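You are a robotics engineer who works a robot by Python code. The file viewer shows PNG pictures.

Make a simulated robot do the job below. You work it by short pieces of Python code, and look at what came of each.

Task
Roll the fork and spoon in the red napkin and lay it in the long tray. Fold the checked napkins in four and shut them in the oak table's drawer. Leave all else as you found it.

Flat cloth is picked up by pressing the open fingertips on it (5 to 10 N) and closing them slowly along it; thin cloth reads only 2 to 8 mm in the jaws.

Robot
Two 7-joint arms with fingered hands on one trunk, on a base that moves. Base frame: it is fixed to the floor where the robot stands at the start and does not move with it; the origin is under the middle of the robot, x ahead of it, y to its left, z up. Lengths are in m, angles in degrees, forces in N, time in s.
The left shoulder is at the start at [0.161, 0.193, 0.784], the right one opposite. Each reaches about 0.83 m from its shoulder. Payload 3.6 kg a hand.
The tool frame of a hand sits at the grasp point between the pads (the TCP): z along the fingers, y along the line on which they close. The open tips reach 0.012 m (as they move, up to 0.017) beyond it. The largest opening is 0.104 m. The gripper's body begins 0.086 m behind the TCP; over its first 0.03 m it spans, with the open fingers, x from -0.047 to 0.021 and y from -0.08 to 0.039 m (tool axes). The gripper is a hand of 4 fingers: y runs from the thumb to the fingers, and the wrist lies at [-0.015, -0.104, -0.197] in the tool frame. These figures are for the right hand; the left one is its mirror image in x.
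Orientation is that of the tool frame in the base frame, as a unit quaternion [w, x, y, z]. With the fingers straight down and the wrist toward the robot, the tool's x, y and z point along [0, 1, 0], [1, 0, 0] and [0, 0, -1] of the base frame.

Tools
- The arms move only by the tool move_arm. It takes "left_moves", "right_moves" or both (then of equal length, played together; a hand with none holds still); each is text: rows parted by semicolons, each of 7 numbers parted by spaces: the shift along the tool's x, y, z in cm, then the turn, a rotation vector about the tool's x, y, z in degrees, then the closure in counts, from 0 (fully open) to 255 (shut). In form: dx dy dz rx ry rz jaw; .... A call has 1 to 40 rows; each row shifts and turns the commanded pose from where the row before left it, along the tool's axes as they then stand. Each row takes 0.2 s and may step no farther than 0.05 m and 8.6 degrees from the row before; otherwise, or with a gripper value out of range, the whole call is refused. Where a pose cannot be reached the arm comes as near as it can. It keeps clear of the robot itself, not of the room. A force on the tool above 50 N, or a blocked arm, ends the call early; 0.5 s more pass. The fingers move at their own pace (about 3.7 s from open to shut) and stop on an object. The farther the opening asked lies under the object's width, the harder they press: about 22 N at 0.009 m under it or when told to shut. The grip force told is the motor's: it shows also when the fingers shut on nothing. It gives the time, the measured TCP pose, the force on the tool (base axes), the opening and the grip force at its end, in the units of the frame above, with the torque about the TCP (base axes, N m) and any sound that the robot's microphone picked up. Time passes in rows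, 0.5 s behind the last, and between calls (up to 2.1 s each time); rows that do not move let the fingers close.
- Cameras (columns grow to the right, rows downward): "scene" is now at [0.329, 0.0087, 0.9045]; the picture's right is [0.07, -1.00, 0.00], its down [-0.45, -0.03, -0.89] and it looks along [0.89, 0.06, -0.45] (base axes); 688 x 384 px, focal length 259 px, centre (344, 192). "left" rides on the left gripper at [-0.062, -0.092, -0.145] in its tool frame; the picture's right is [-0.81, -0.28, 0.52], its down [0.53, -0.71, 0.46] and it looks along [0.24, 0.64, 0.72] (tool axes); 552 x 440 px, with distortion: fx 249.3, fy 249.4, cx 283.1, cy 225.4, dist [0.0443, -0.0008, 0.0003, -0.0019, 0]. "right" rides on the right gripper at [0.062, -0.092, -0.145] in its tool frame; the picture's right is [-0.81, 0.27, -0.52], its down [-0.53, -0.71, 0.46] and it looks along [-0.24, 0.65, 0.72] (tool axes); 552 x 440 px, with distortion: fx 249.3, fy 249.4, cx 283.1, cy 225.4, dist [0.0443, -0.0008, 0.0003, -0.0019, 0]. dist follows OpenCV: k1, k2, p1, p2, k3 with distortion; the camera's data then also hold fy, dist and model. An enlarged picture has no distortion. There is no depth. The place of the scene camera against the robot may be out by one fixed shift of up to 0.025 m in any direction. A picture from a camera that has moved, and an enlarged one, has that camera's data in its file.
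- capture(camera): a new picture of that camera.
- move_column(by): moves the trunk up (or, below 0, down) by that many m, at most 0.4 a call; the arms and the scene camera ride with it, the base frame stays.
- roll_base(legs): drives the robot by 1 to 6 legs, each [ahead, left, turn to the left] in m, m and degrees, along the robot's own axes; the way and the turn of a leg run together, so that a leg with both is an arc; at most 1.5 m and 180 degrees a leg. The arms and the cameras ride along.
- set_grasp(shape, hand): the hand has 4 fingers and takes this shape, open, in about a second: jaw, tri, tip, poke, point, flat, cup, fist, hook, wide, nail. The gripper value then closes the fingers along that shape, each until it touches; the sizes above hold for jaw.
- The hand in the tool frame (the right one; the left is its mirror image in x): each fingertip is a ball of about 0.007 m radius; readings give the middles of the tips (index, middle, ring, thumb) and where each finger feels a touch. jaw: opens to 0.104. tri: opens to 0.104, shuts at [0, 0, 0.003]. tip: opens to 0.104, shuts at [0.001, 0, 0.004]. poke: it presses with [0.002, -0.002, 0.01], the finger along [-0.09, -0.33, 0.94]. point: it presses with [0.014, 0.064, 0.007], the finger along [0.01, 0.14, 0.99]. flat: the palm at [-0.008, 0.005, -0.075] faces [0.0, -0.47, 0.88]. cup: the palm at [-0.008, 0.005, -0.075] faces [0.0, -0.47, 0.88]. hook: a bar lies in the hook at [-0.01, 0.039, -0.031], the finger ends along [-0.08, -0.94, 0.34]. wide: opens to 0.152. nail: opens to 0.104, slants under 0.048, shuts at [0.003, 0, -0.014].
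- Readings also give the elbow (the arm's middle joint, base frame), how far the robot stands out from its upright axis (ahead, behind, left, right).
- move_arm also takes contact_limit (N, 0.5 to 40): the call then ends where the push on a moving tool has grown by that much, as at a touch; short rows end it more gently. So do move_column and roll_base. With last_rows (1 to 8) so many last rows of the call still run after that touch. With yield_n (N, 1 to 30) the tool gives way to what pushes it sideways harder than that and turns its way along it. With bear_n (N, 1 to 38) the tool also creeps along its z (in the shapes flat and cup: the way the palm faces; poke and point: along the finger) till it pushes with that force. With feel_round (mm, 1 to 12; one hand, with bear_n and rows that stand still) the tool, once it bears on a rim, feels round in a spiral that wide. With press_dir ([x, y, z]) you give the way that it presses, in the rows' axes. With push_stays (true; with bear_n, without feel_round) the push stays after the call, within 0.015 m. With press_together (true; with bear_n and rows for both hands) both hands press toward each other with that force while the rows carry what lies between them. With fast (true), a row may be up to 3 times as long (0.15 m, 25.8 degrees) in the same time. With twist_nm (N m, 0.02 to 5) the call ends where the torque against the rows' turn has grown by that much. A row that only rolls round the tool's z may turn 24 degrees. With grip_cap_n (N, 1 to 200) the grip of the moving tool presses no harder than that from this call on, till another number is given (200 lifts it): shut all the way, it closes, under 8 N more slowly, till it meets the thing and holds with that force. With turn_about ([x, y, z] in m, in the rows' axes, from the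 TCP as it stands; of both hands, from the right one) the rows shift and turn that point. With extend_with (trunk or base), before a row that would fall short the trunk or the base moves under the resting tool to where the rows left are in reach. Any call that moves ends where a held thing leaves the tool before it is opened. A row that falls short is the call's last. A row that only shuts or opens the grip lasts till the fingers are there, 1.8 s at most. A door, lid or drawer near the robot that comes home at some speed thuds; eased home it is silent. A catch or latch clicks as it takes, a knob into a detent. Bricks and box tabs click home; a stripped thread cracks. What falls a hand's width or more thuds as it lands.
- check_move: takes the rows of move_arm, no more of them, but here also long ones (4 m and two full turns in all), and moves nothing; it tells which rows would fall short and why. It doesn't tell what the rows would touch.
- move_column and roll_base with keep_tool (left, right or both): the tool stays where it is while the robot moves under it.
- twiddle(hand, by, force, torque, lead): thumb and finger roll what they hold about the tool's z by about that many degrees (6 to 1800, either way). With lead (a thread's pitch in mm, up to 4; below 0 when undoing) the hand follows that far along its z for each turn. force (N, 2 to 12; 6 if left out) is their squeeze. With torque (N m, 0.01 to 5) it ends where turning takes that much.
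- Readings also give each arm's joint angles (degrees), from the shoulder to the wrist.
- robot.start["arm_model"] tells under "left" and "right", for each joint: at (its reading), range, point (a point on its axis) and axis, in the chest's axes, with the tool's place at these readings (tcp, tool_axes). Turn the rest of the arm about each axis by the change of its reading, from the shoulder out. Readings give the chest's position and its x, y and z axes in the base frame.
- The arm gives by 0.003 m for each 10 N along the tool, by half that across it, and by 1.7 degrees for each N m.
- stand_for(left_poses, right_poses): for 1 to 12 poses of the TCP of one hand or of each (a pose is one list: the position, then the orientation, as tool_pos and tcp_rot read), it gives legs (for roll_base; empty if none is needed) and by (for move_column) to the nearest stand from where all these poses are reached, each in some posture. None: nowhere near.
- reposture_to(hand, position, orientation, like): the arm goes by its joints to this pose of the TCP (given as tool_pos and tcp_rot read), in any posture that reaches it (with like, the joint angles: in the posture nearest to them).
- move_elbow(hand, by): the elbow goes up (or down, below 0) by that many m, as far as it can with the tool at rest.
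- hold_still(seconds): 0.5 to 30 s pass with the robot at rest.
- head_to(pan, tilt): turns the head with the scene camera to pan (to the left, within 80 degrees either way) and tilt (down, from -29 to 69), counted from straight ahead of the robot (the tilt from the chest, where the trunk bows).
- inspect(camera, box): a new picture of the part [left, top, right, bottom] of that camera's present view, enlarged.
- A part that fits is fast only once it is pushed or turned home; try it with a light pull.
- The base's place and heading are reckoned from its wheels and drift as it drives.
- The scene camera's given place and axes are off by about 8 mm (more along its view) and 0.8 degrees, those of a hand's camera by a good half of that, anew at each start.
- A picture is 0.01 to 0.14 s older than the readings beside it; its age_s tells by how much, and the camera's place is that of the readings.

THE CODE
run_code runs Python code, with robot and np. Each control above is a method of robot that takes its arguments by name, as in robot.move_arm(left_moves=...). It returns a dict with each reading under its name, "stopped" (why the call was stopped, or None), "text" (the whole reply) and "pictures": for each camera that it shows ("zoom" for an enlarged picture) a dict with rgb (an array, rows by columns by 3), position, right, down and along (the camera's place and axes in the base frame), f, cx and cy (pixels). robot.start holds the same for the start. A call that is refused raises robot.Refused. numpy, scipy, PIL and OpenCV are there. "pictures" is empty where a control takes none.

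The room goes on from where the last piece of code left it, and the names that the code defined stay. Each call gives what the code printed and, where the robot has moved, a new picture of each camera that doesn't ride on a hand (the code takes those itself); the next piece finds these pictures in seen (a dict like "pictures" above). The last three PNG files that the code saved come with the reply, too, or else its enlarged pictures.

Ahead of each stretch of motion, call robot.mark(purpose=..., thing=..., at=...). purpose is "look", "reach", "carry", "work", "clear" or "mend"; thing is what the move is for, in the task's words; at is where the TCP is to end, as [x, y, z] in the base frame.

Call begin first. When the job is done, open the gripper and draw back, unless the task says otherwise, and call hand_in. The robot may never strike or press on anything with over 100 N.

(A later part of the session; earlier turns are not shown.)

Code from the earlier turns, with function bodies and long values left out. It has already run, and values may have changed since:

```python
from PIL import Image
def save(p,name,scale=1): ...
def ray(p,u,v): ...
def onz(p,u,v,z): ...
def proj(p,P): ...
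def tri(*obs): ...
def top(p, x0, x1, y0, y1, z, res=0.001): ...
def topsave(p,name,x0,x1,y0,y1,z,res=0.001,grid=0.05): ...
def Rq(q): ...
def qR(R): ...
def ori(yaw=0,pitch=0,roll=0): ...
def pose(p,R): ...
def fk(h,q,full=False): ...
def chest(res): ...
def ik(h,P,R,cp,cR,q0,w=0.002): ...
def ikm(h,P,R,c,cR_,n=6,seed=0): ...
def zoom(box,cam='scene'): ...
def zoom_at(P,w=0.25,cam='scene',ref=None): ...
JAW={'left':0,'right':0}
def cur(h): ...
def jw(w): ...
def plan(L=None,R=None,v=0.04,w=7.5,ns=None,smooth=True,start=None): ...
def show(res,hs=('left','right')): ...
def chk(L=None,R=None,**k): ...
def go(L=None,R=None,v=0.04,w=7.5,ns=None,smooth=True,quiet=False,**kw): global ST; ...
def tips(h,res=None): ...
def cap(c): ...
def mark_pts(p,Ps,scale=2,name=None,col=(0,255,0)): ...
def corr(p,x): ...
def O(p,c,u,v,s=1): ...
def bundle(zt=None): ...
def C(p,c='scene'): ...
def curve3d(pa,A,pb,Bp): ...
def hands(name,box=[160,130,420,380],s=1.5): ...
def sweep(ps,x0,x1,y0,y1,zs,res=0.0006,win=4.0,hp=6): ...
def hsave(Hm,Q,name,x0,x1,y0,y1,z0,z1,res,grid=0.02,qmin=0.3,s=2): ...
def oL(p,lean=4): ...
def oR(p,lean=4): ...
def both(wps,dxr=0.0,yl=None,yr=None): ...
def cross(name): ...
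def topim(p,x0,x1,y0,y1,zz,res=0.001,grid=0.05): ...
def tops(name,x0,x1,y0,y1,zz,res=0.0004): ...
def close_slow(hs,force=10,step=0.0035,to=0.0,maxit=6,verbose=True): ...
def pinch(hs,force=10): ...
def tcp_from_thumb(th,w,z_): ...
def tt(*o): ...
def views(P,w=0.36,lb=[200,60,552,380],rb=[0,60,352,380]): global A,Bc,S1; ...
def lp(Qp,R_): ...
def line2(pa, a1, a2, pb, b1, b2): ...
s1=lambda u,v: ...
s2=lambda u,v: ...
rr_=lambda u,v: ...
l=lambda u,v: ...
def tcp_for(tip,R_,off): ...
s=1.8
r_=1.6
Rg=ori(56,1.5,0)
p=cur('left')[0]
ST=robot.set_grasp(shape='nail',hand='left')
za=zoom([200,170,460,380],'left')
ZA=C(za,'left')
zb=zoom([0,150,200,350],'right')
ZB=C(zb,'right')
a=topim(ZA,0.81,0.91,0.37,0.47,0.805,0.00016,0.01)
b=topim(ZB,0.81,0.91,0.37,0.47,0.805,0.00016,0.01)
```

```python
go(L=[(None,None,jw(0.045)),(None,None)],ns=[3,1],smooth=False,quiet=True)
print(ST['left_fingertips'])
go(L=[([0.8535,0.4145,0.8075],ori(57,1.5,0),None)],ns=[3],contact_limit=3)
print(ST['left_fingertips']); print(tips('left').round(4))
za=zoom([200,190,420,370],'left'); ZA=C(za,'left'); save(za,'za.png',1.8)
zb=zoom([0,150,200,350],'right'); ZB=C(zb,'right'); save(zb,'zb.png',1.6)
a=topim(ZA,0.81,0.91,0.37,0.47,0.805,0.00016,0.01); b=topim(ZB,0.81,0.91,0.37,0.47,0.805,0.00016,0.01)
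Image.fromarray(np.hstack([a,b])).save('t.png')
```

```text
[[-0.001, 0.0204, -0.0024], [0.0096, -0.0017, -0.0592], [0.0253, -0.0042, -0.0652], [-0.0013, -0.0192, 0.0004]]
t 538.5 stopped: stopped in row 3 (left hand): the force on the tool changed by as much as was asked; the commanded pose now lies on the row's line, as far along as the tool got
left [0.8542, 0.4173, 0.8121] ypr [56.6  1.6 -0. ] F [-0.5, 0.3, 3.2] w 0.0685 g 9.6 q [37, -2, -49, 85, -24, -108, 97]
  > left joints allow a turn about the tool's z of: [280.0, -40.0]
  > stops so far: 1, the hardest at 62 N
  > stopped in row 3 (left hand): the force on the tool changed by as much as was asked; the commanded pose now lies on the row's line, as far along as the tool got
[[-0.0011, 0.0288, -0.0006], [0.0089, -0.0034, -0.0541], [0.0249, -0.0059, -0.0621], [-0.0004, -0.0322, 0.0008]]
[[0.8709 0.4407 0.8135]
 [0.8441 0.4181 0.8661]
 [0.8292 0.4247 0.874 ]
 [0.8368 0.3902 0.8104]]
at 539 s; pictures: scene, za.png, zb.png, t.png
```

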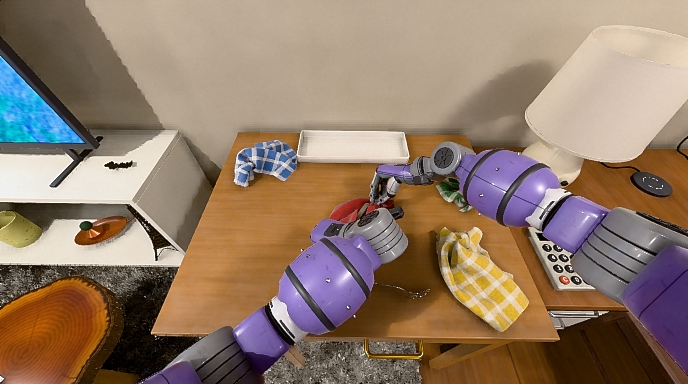

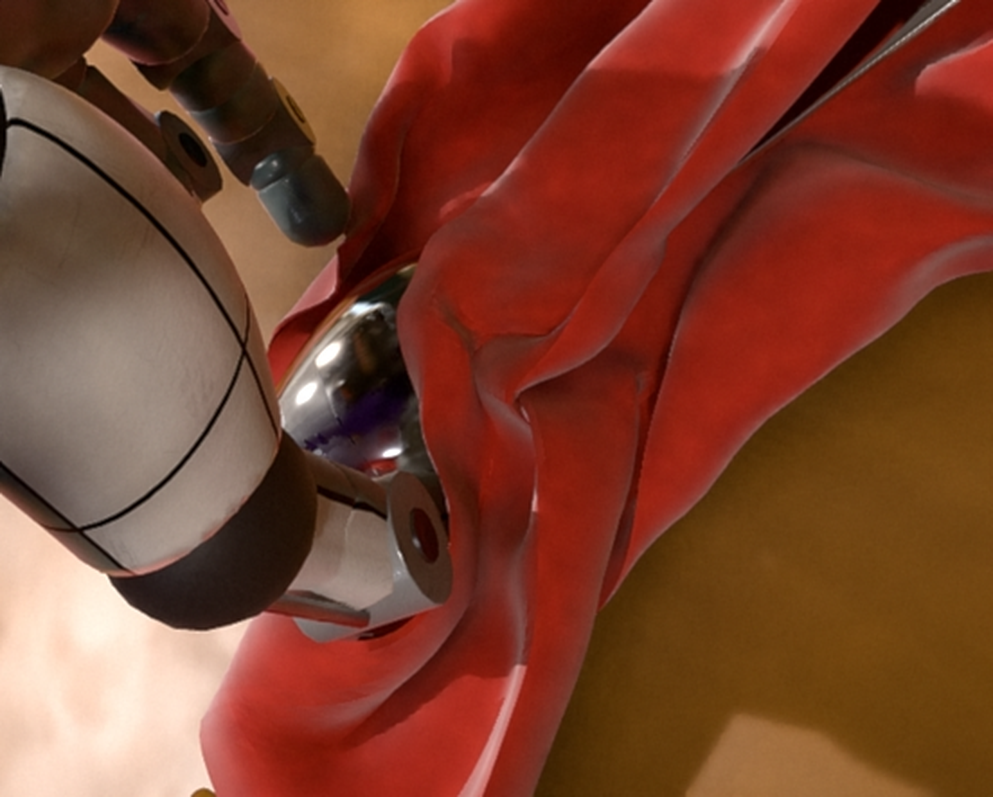

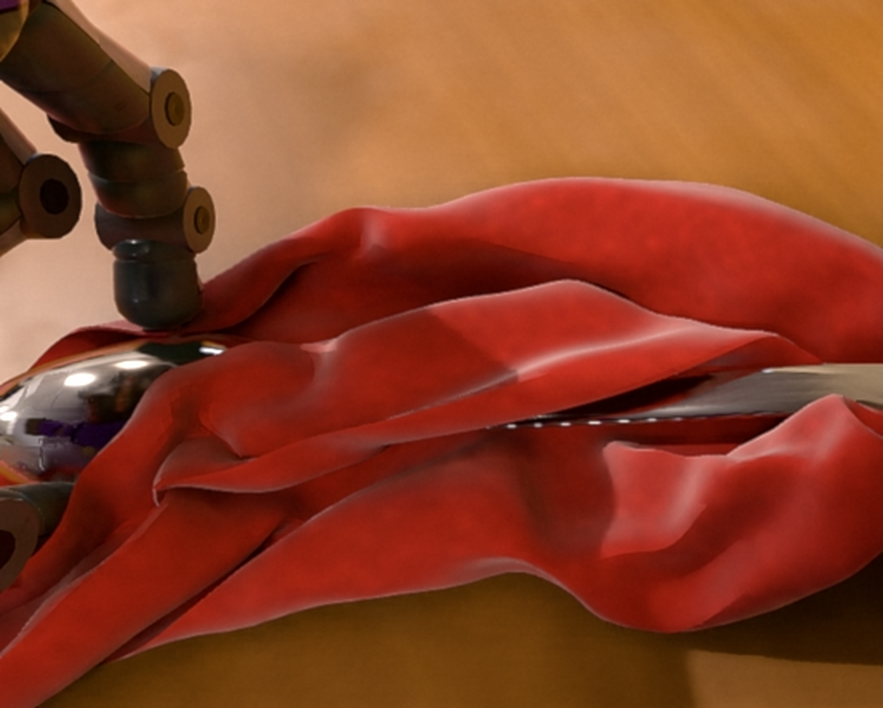

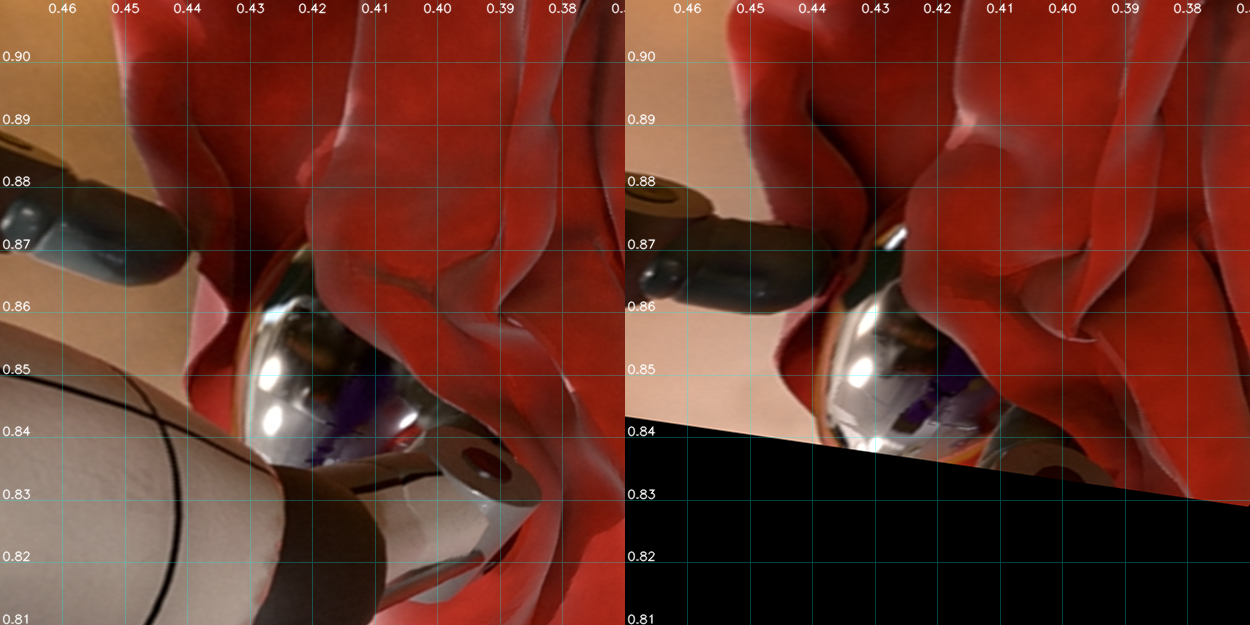

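```python
p=cur('left')[0]
go(L=[(p+np.array([0,0,0.003]),None,0),(None,None),(p+np.array([0,0,0.028]),None,0)],ns=[2,3,3],smooth=False,quiet=True)
print(ST['left_fingertips'],ST['left_gripper_width'],ST['left_finger_force'])
go(L=[(None,None,jw(0.045)),(None,None)],ns=[7,2],smooth=False)
print(ST['left_fingertips']); print(tips('left').round(4))
za=zoom([200,190,420,370],'left'); ZA=C(za,'left'); save(za,'za.png',1.8)
zb=zoom([0,150,200,350],'right'); ZB=C(zb,'right'); save(zb,'zb.png',1.6)
a=topim(ZA,0.81,0.91,0.37,0.47,0.805,0.00016,0.01); b=topim(ZB,0.81,0.91,0.37,0.47,0.805,0.00016,0.01)
Image.fromarray(np.hstack([a,b])).save('t.png')
```

```text
[[-0.0011, 0.0542, 0.0042], [0.0093, -0.004, -0.0468], [0.0253, -0.0068, -0.0554], [-0.0001, -0.0594, 0.0002]] 0.0931 0.0
t 546.1 stopped: None
left [0.8545, 0.4175, 0.8388] ypr [56.6  1.8 -0.1] F [0.1, 0.4, 0.4] w 0.0456 g 0.0 q [38, -2, -49, 89, -24, -112, 95]
  > left_mean force: [-0.1, 0.45, 0.32]
  > right_mean force: [-0.28, -0.61, -0.24]
  > left joints allow a turn about the tool's z of: [290.0, -30.0]
  > stops so far: 1, the hardest at 62 N
[[-0.0009, 0.0301, -0.0146], [0.0093, -0.004, -0.0468], [0.0241, -0.0071, -0.0546], [-0.0008, -0.0313, -0.0153]]
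[[0.8715 0.4418 0.8543]
 [0.8437 0.4181 0.8854]
 [0.8295 0.4234 0.8931]
 [0.8377 0.3905 0.8531]]
at 546 s; pictures: scene, za.png, zb.png, t.png
```

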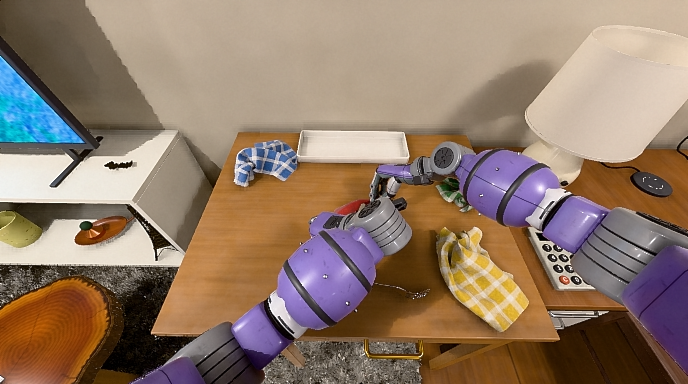

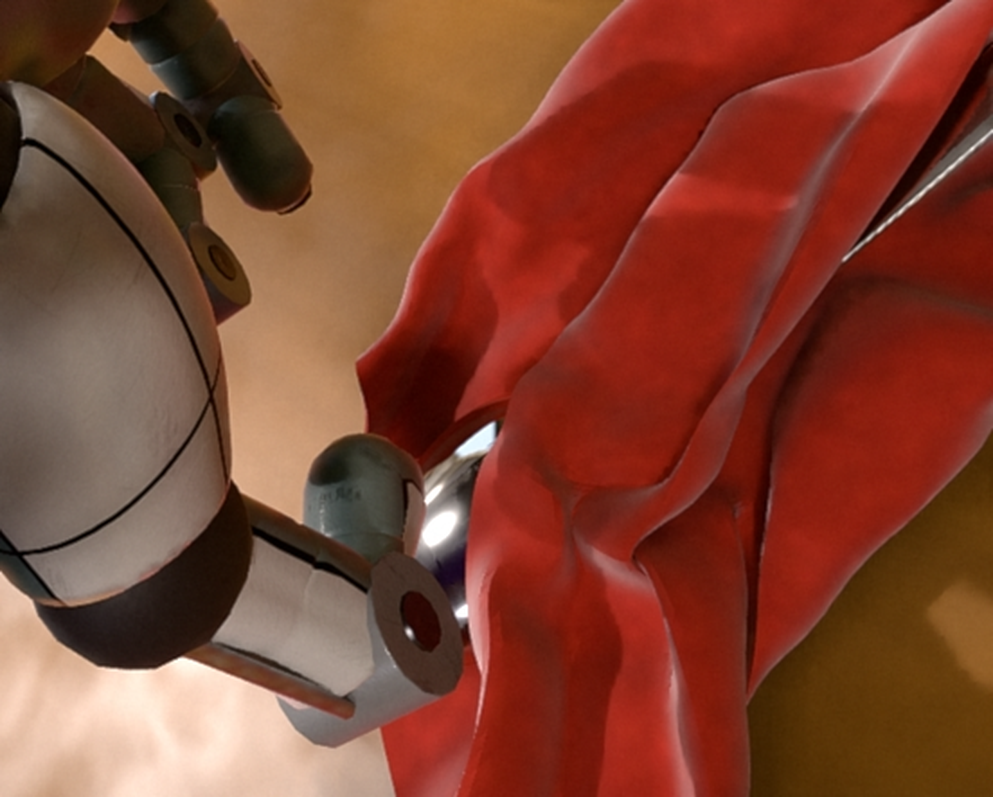

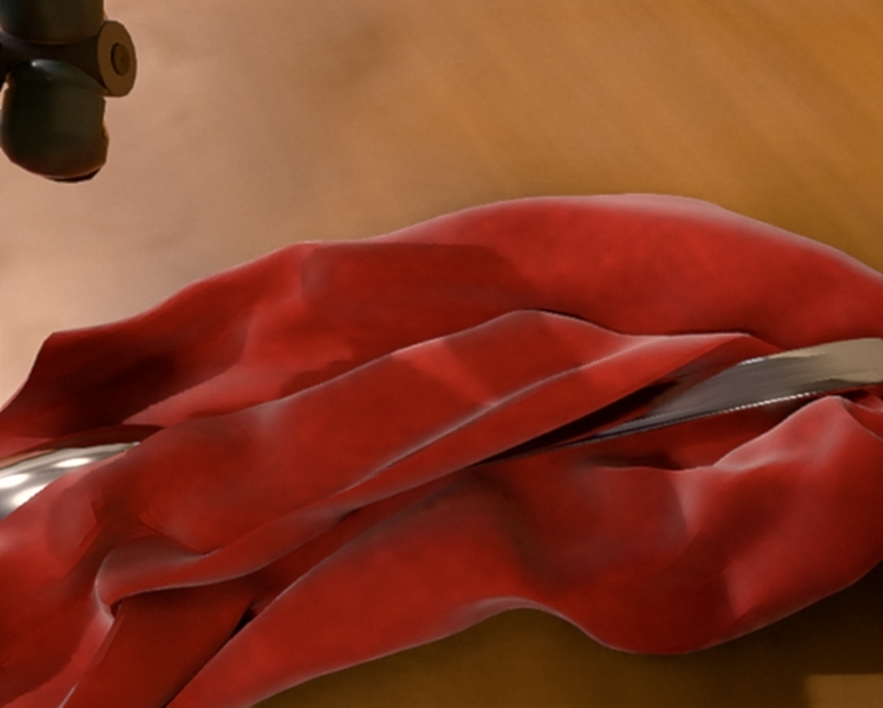

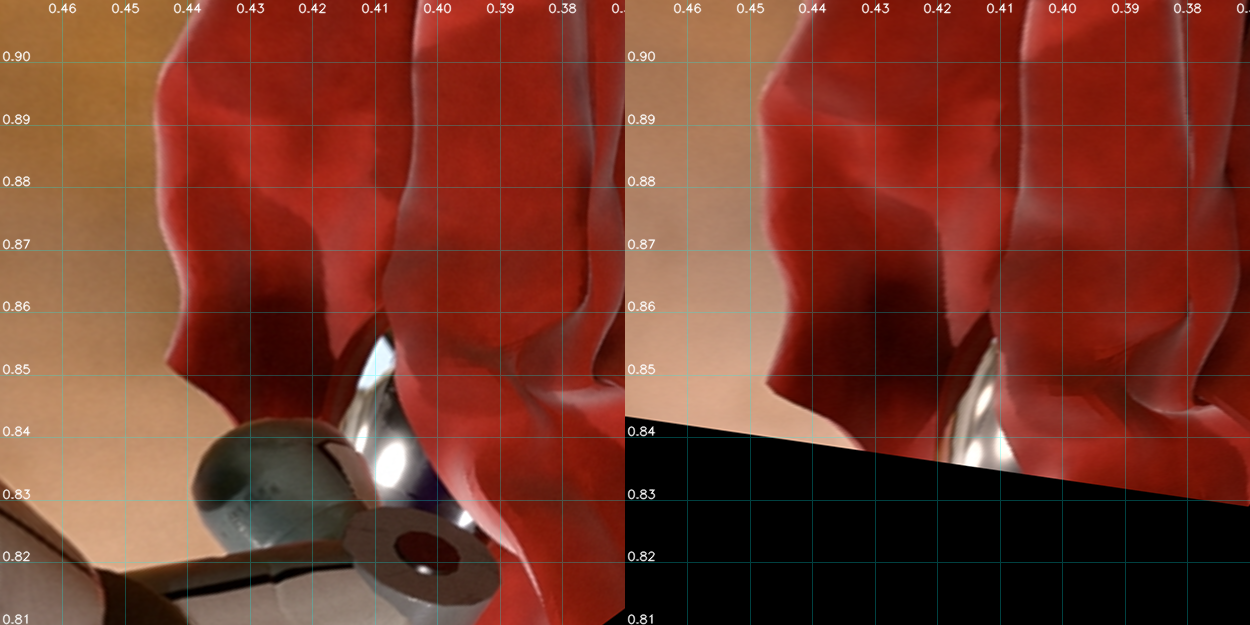

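```python
zl=zoom([370,90,540,260],'left'); ZL=C(zl,'left'); save(zl,'zl.png',1.8)
zr=zoom([110,210,290,320],'right'); ZR=C(zr,'right'); save(zr,'zr.png',1.8)
zs=zoom([330,180,410,240],'scene'); ZS=C(zs); save(zs,'zs.png',1.6)
print(ZL['position'],ZR['position'],ZS['position'])
```

```text
[0.8509 0.2983 0.9779] [0.9075 0.255  0.9899] [0.5683 0.3928 1.372 ]
at 546 s; pictures: zl.png, zr.png, zs.png
```

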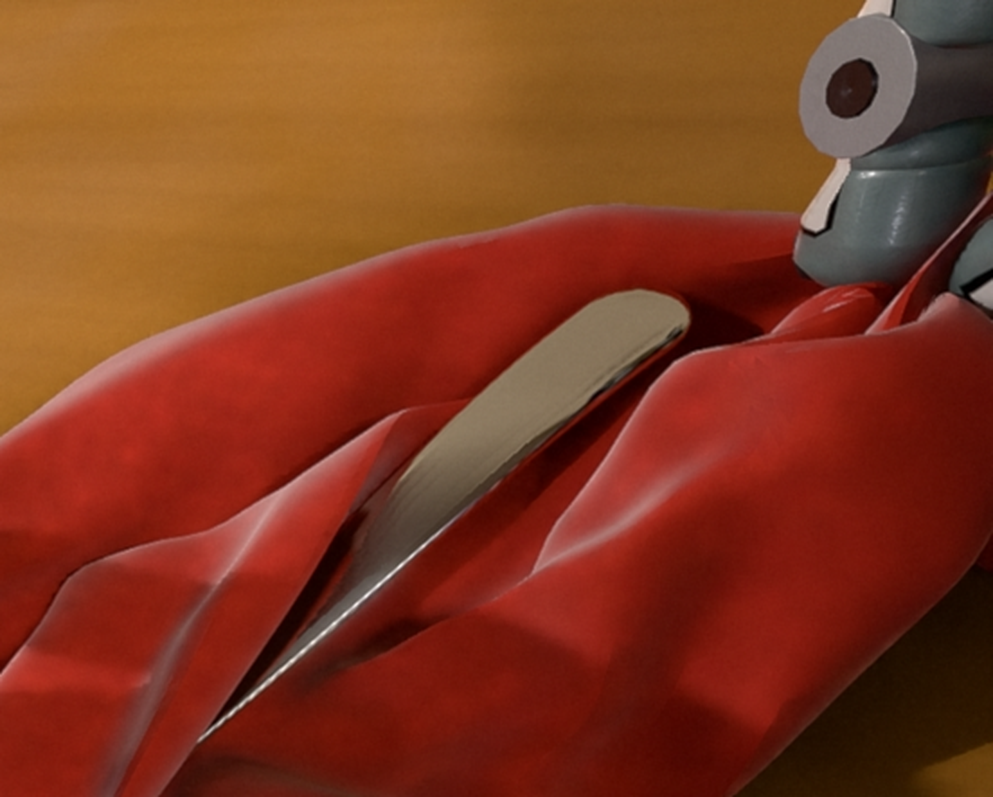

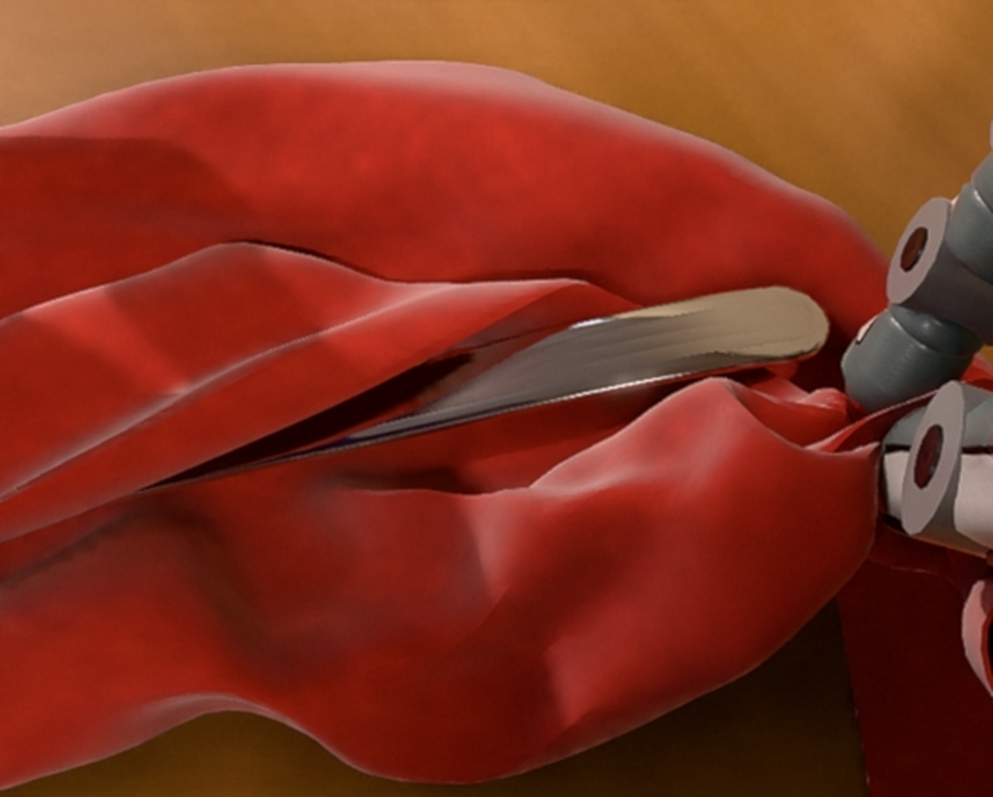

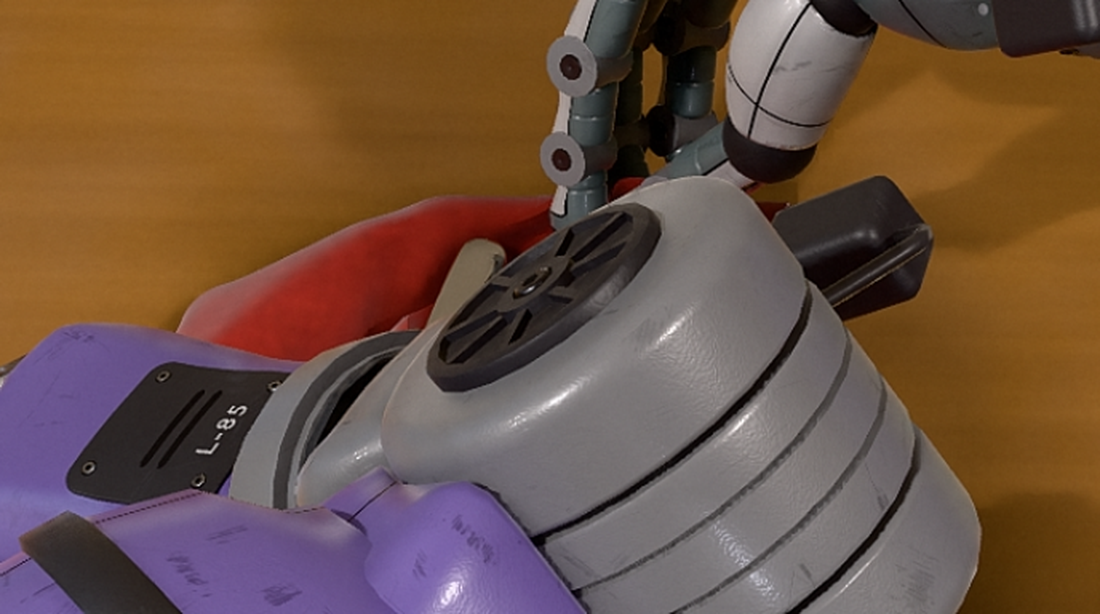

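```python
s=1.8
print('end',tt((ZL,675/s,297/s),(ZR,829/s,322/s),(ZS,490/1.6,242/1.6)))
print('vanish',tt((ZL,200/s,740/s),(ZR,140/s,490/s)))
print('near ridge',tt((ZL,688/s,353/s),(ZR,722/s,380/s)))
print('near ridge2',tt((ZL,533/s,572/s),(ZR,533/s,487/s)))
print('far ridge',tt((ZL,398/s,412/s),(ZR,580/s,281/s)))
print('far ridge2',tt((ZL,70/s,577/s),(ZR,232/s,243/s)))
a=topim(ZL,0.89,1.01,0.30,0.42,0.814,0.0002,0.01); b=topim(ZR,0.89,1.01,0.30,0.42,0.814,0.0002,0.01)
Image.fromarray(np.hstack([a,b])).save('t.png')
```

```text
end ([0.9906, 0.3375, 0.812], [0.0009, 0.0005, 0.0005])
vanish ([0.903, 0.363, 0.8177], [0.0001, 0.0001])
near ridge ([0.9638, 0.328, 0.8341], [0.0004, 0.0004])
near ridge2 ([0.9411, 0.3365, 0.8164], [0.0007, 0.0007])
far ridge ([0.963, 0.362, 0.8152], [0.0005, 0.0005])
far ridge2 ([0.9277, 0.4026, 0.804], [0.0007, 0.0007])
at 546 s; pictures: t.png
```

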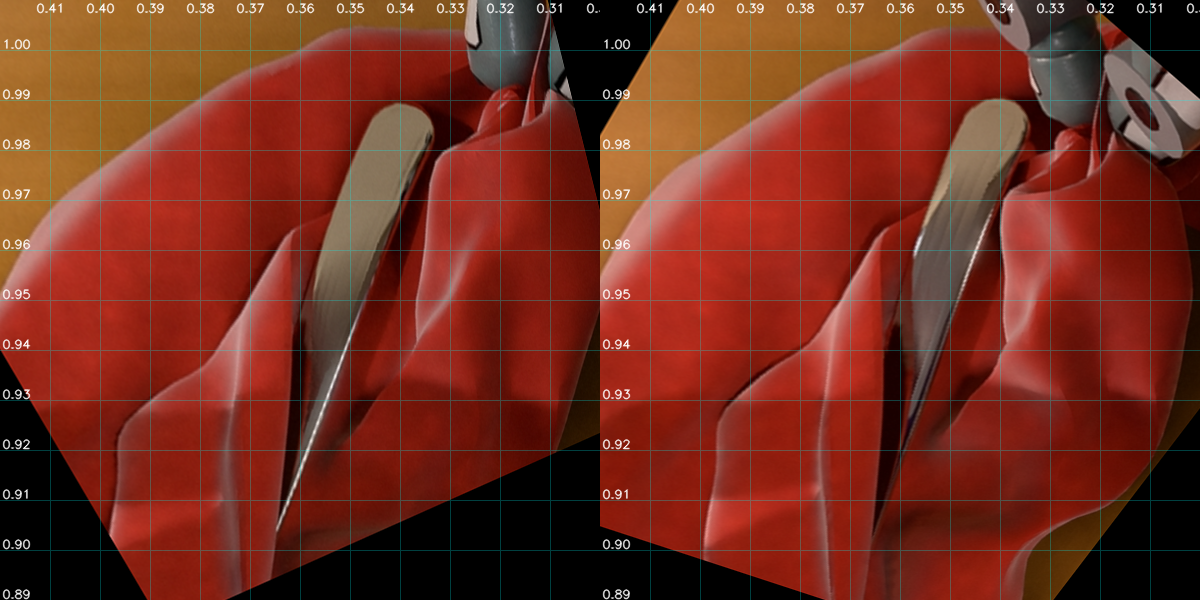

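```python
robot.mark(purpose='mend',thing='red napkin',at=[0.985,0.275,0.825])
go(L=[([0.85,0.50,0.87],ori(45,0,-10),0)],R=[([0.985,0.275,0.826],ori(45,0,12),None)],ns=[8])
go(R=[(None,None,jw(0.035)),(None,None),([0.985,0.285,0.865],ori(55,0,5),jw(0.028))],ns=[4,1,4],smooth=False)
zl=zoom([370,120,552,300],'left'); ZL=C(zl,'left'); save(zl,'zl.png',1.6)
zr=zoom([30,190,290,400],'right'); ZR=C(zr,'right'); save(zr,'zr.png',1.8)
a=topim(ZL,0.87,1.03,0.26,0.42,0.812,0.00025,0.01); b=topim(ZR,0.87,1.03,0.26,0.42,0.812,0.00025,0.01)
Image.fromarray(np.hstack([a,b])).save('t.png')
```

```text
t 548.2 stopped: None
left [0.85, 0.5001, 0.87] ypr [ 45.2  -0.5 -10.1] F [-0.2, 0.3, 0.4] w 0.0906 g 0.0 q [30, 19, -41, 116, -13, -101, 86]
right [0.9853, 0.2749, 0.8262] ypr [45.  -0.  11.8] F [-0.7, -0.7, -0.4] w 0.0 g 14.3 q [69, 30, -70, 58, 92, -44, -30]
  > left joints allow a turn about the tool's z of: [290.0, -50.0]
  > right joints allow a turn about the tool's z of: [130.0, -20.0]
  > stops so far: 1, the hardest at 62 N
t 551.7 stopped: None
right [0.9851, 0.2841, 0.8645] ypr [54.8  0.2  5.1] F [-0.2, -1.0, -0.2] w 0.0255 g 0.1 q [73, 32, -71, 67, 88, -48, -32]
  > right joints allow a turn about the tool's z of: [150.0, -40.0]
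  > stops so far: 1, the hardest at 62 N
at 552 s; pictures: scene, zl.png, zr.png, t.png
```

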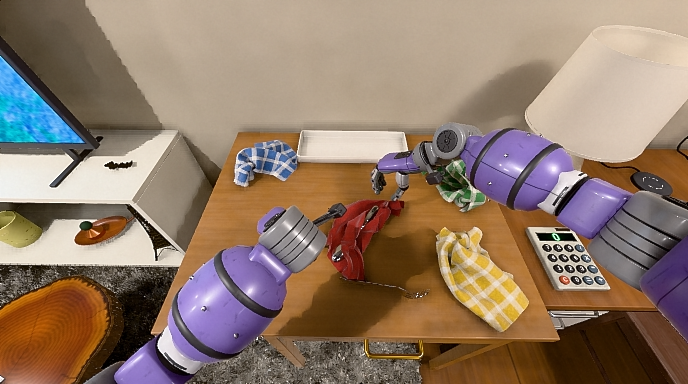

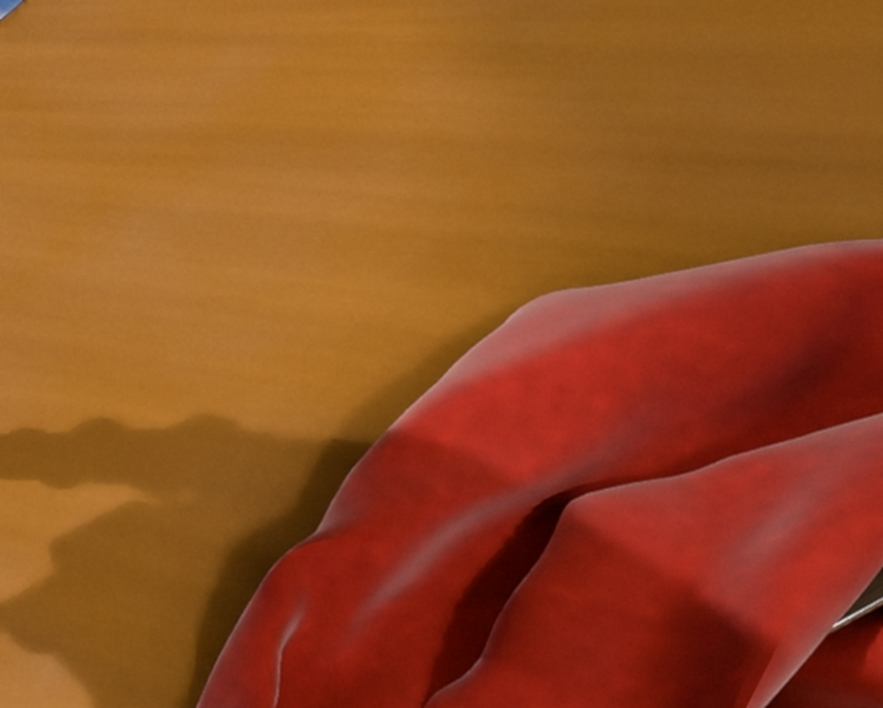

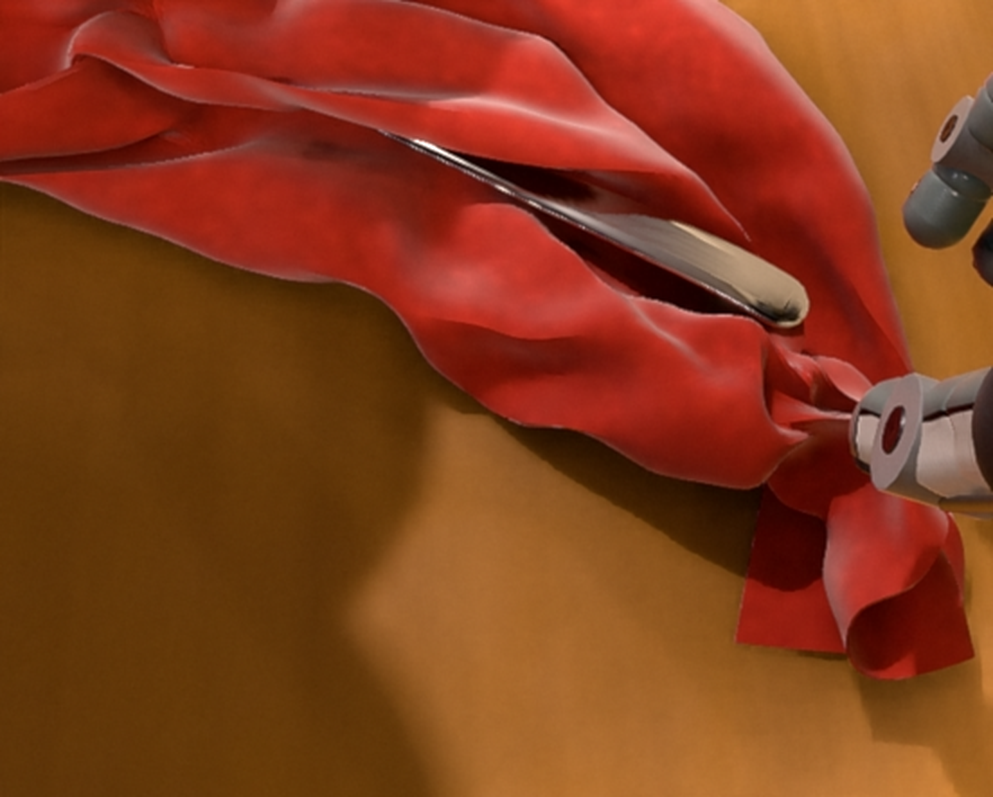

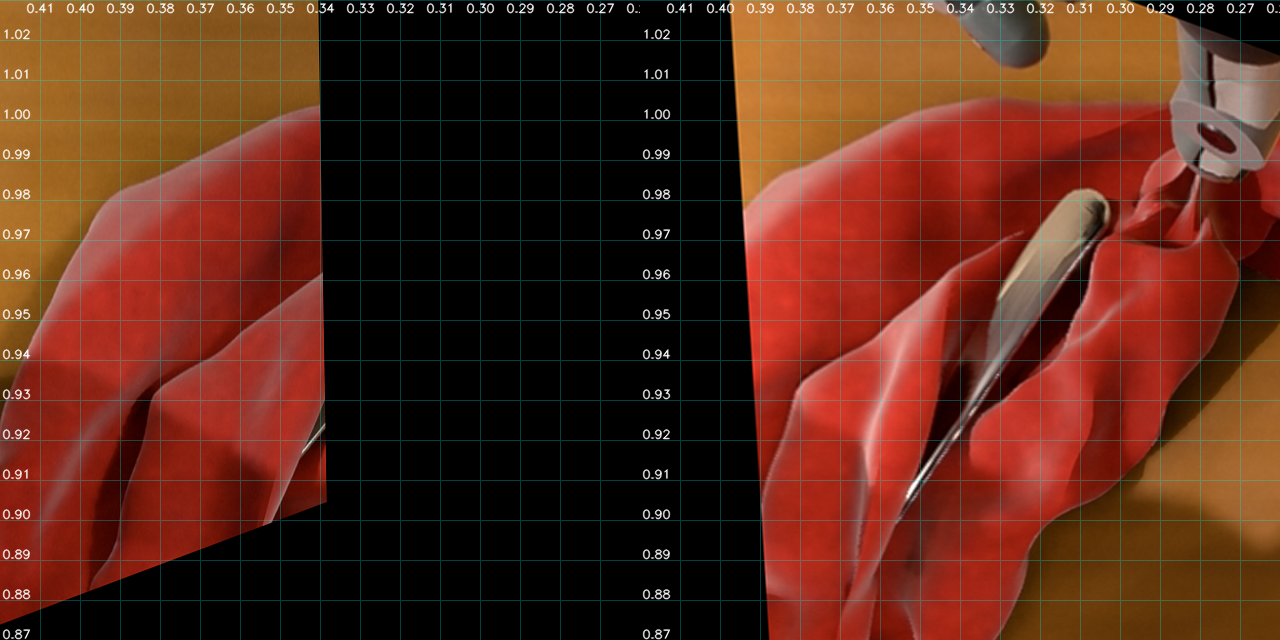

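```python
zs=zoom([315,190,425,290],'scene'); ZS=C(zs); save(zs,'zs.png',1.9)
zs2=zoom([345,195,405,235],'scene'); ZS2=C(zs2); save(zs2,'zs2.png',1.8)
```

```text
at 555 s; pictures: zs.png, zs2.png
```

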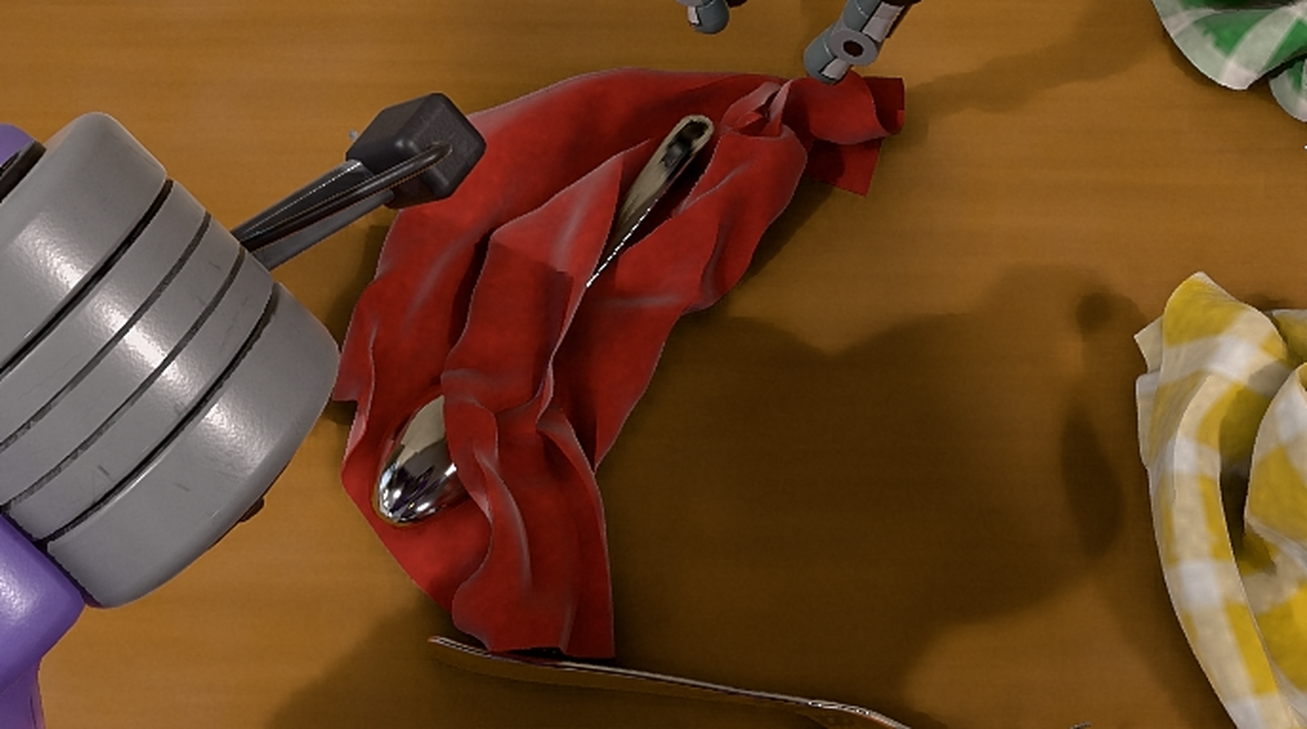

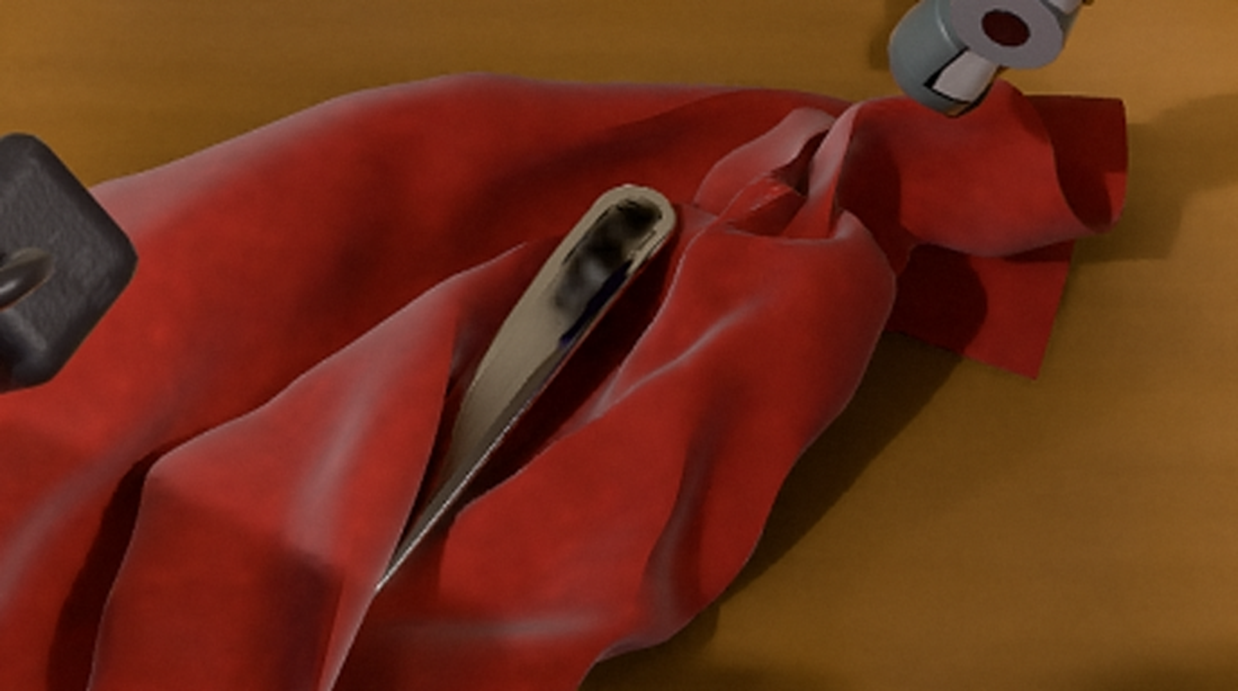

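```python
s=1.8
print('end',tt((ZR,806/s,314/s),(ZS2,657/s,192/s)))
print('near edge',line2(ZS2,(385/s,580/s),(650/s,258/s),ZR,(400/s,140/s),(760/s,318/s)))
print('near edge mid',line2(ZS2,(480/s,467/s),(570/s,350/s),ZR,(520/s,196/s),(700/s,288/s)))
print('far edge',line2(ZS2,(500/s,335/s),(590/s,208/s),ZR,(665/s,220/s),(790/s,275/s)))
print('near ridge',tt((ZR,755/s,318/s),(ZS2,697/s,238/s)),tt((ZR,625/s,292/s),(ZS2,597/s,418/s)),tt((ZR,525/s,208/s),(ZS2,457/s,513/s)))
print('far ridge',tt((ZR,690/s,172/s),(ZS2,455/s,275/s)),tt((ZR,545/s,40/s),(ZS2,153/s,465/s)))
print('tip',onz(ZS,385/1.9,520/1.9,0.805))
```

```text
end ([0.98, 0.3035, 0.8158], [0.0001, 0.0001])
near edge [[0.9172 0.3477 0.8046]
 [0.9692 0.3053 0.8135]]
near edge mid [[0.9326 0.3333 0.8114]
 [0.9552 0.3182 0.8091]]
far edge [[0.9549 0.3291 0.8134]
 [0.9777 0.314  0.8149]]
near ridge ([0.9639, 0.3001, 0.8265], [0.0003, 0.0003]) ([0.943, 0.3153, 0.8096], [0.0005, 0.0005]) ([0.9256, 0.337, 0.8098], [0.0, 0.0])
far ridge ([0.9578, 0.3363, 0.8244], [0.0004, 0.0004]) ([0.9341, 0.3817, 0.8092], [0.0001, 0.0001])
tip [0.8283 0.4172 0.805 ]
at 555 s; pictures: none, as the robot has not moved
```

```python
H=np.array([0.956,0.3215,0.816])
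robot.mark(purpose='mend',thing='spoon',at=list(H))
go(R=[(H+[0,0,0.020],ori(53,2,0),jw(0.019)),(None,None)],ns=[6,2],smooth=False)
print(ST['right_fingertips']); print(tips('right').round(4))
zr=zoom([130,200,330,360],'right'); ZR=C(zr,'right')
pts=tips('right').copy(); pts[:,2]=0.8125
mark_pts(ZR,np.vstack([pts,[[0.956,0.3215,0.813]]]),1.8,'zr.png')
zs2=zoom([345,195,405,235],'scene'); ZS2=C(zs2); mark_pts(ZS2,np.vstack([pts,[[0.956,0.3215,0.813]]]),1.6,'zs2.png')
```

```text
t 556.7 stopped: None
right [0.9558, 0.3226, 0.8368] ypr [53.   2.2  0. ] F [-0.2, -0.9, 0.1] w 0.0188 g 0.2 q [70, 34, -77, 78, 70, -38, -13]
  > left_mean force: [-0.05, 0.57, 0.36]
  > right_mean force: [-0.19, -0.73, -0.17]
  > right joints allow a turn about the tool's z of: [110.0, -60.0]
  > stops so far: 1, the hardest at 62 N
[[0.0067, 0.0156, 0.0035], [-0.011, 0.0177, 0.0033], [-0.0265, 0.0174, -0.0005], [-0.0006, -0.0165, 0.003]]
[[0.9599 0.3392 0.8339]
 [0.9753 0.3302 0.8342]
 [0.9874 0.3205 0.838 ]
 [0.9464 0.3092 0.8332]]
at 557 s; pictures: scene, zr.png, zs2.png
```

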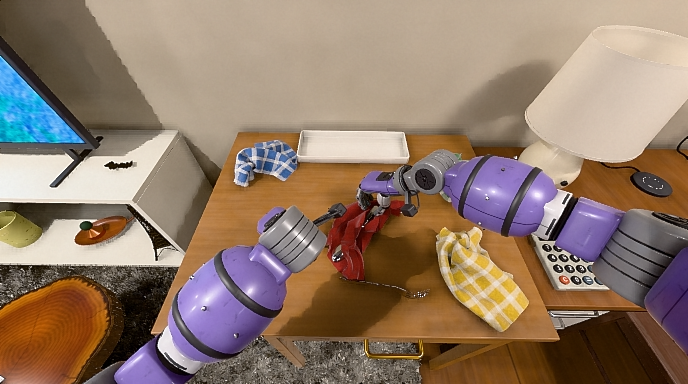

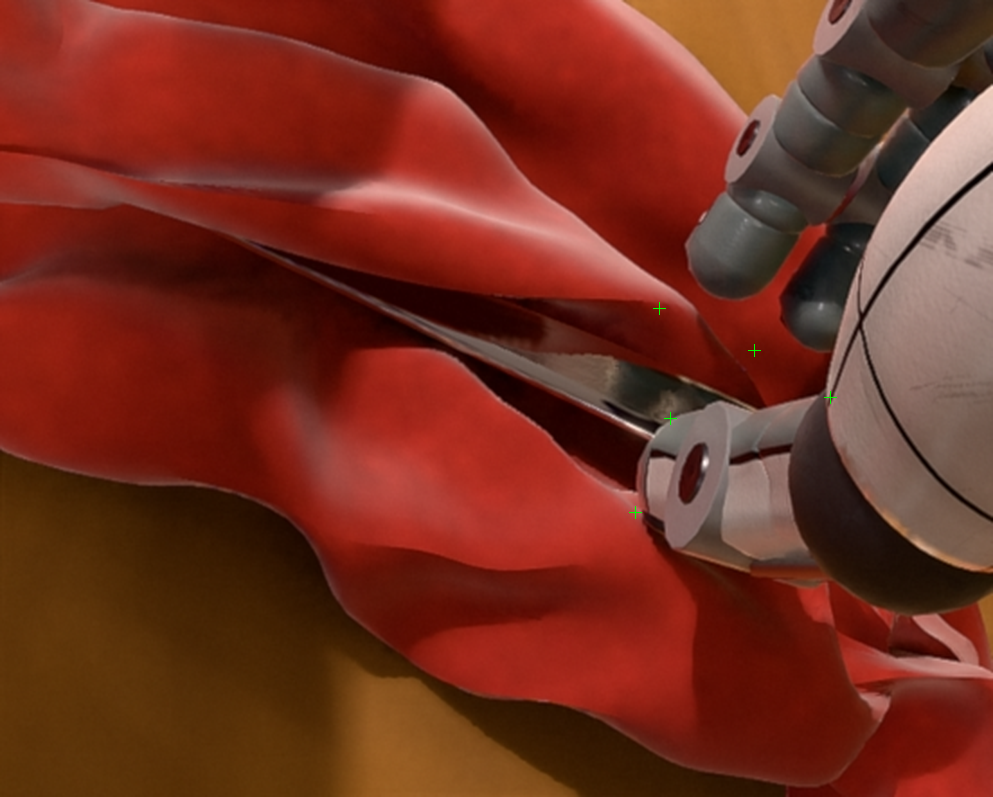

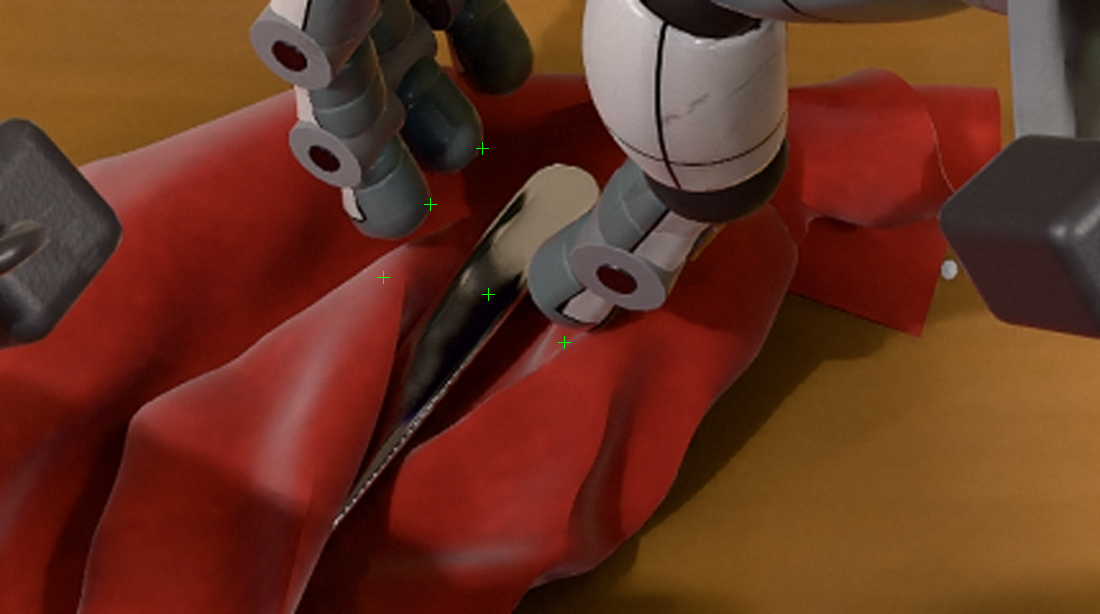

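```python
H=np.array([0.9613,0.3187,0.8155])
go(R=[(H+[0,0,0.012],None,None),(H,None,None)],ns=[2,3],contact_limit=3)
go(R=[(None,None,255),(None,None)],ns=[3,3],grip_cap_n=12,smooth=False)
print(ST['right_fingertips']); print(tips('right').round(4))
zr=zoom([130,200,330,360],'right'); ZR=C(zr,'right'); save(zr,'zr.png',1.8)
zs2=zoom([345,195,405,235],'scene'); ZS2=C(zs2); save(zs2,'zs2.png',1.6)
```

```text
t 561.0 stopped: None
right [0.9609, 0.3187, 0.815] ypr [53.   2.2  0.1] F [-0.3, -0.6, 0.3] w 0.0186 g 0.0 q [68, 32, -77, 73, 73, -35, -18]
  > right joints allow a turn about the tool's z of: [0.0, -50.0]
  > stops so far: 1, the hardest at 62 N
t 563.0 stopped: None
right [0.961, 0.3187, 0.8151] ypr [53.   2.2  0.1] F [-0.2, -0.5, 0.4] w 0.0092 g 11.3 q [68, 32, -77, 73, 73, -35, -18]
  > left_mean force: [-0.06, 0.6, 0.39]
  > right_mean force: [-0.26, -0.58, 0.22]
  > right_touch: [[0.0064, 0.0099, -0.0082], -, -, [0.0019, -0.0013, -0.0102]]
  > right joints allow a turn about the tool's z of: [0.0, -50.0]
  > stops so far: 1, the hardest at 62 N
[[0.0058, 0.01, 0.0034], [-0.0107, 0.0095, 0.0029], [-0.0269, 0.0067, 0.0002], [0.001, -0.0041, -0.0001]]
[[0.9625 0.3303 0.8121]
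 [0.9753 0.3199 0.8125]
 [0.9865 0.3079 0.8151]
 [0.9577 0.316  0.815 ]]
at 564 s; pictures: scene, zr.png, zs2.png
```

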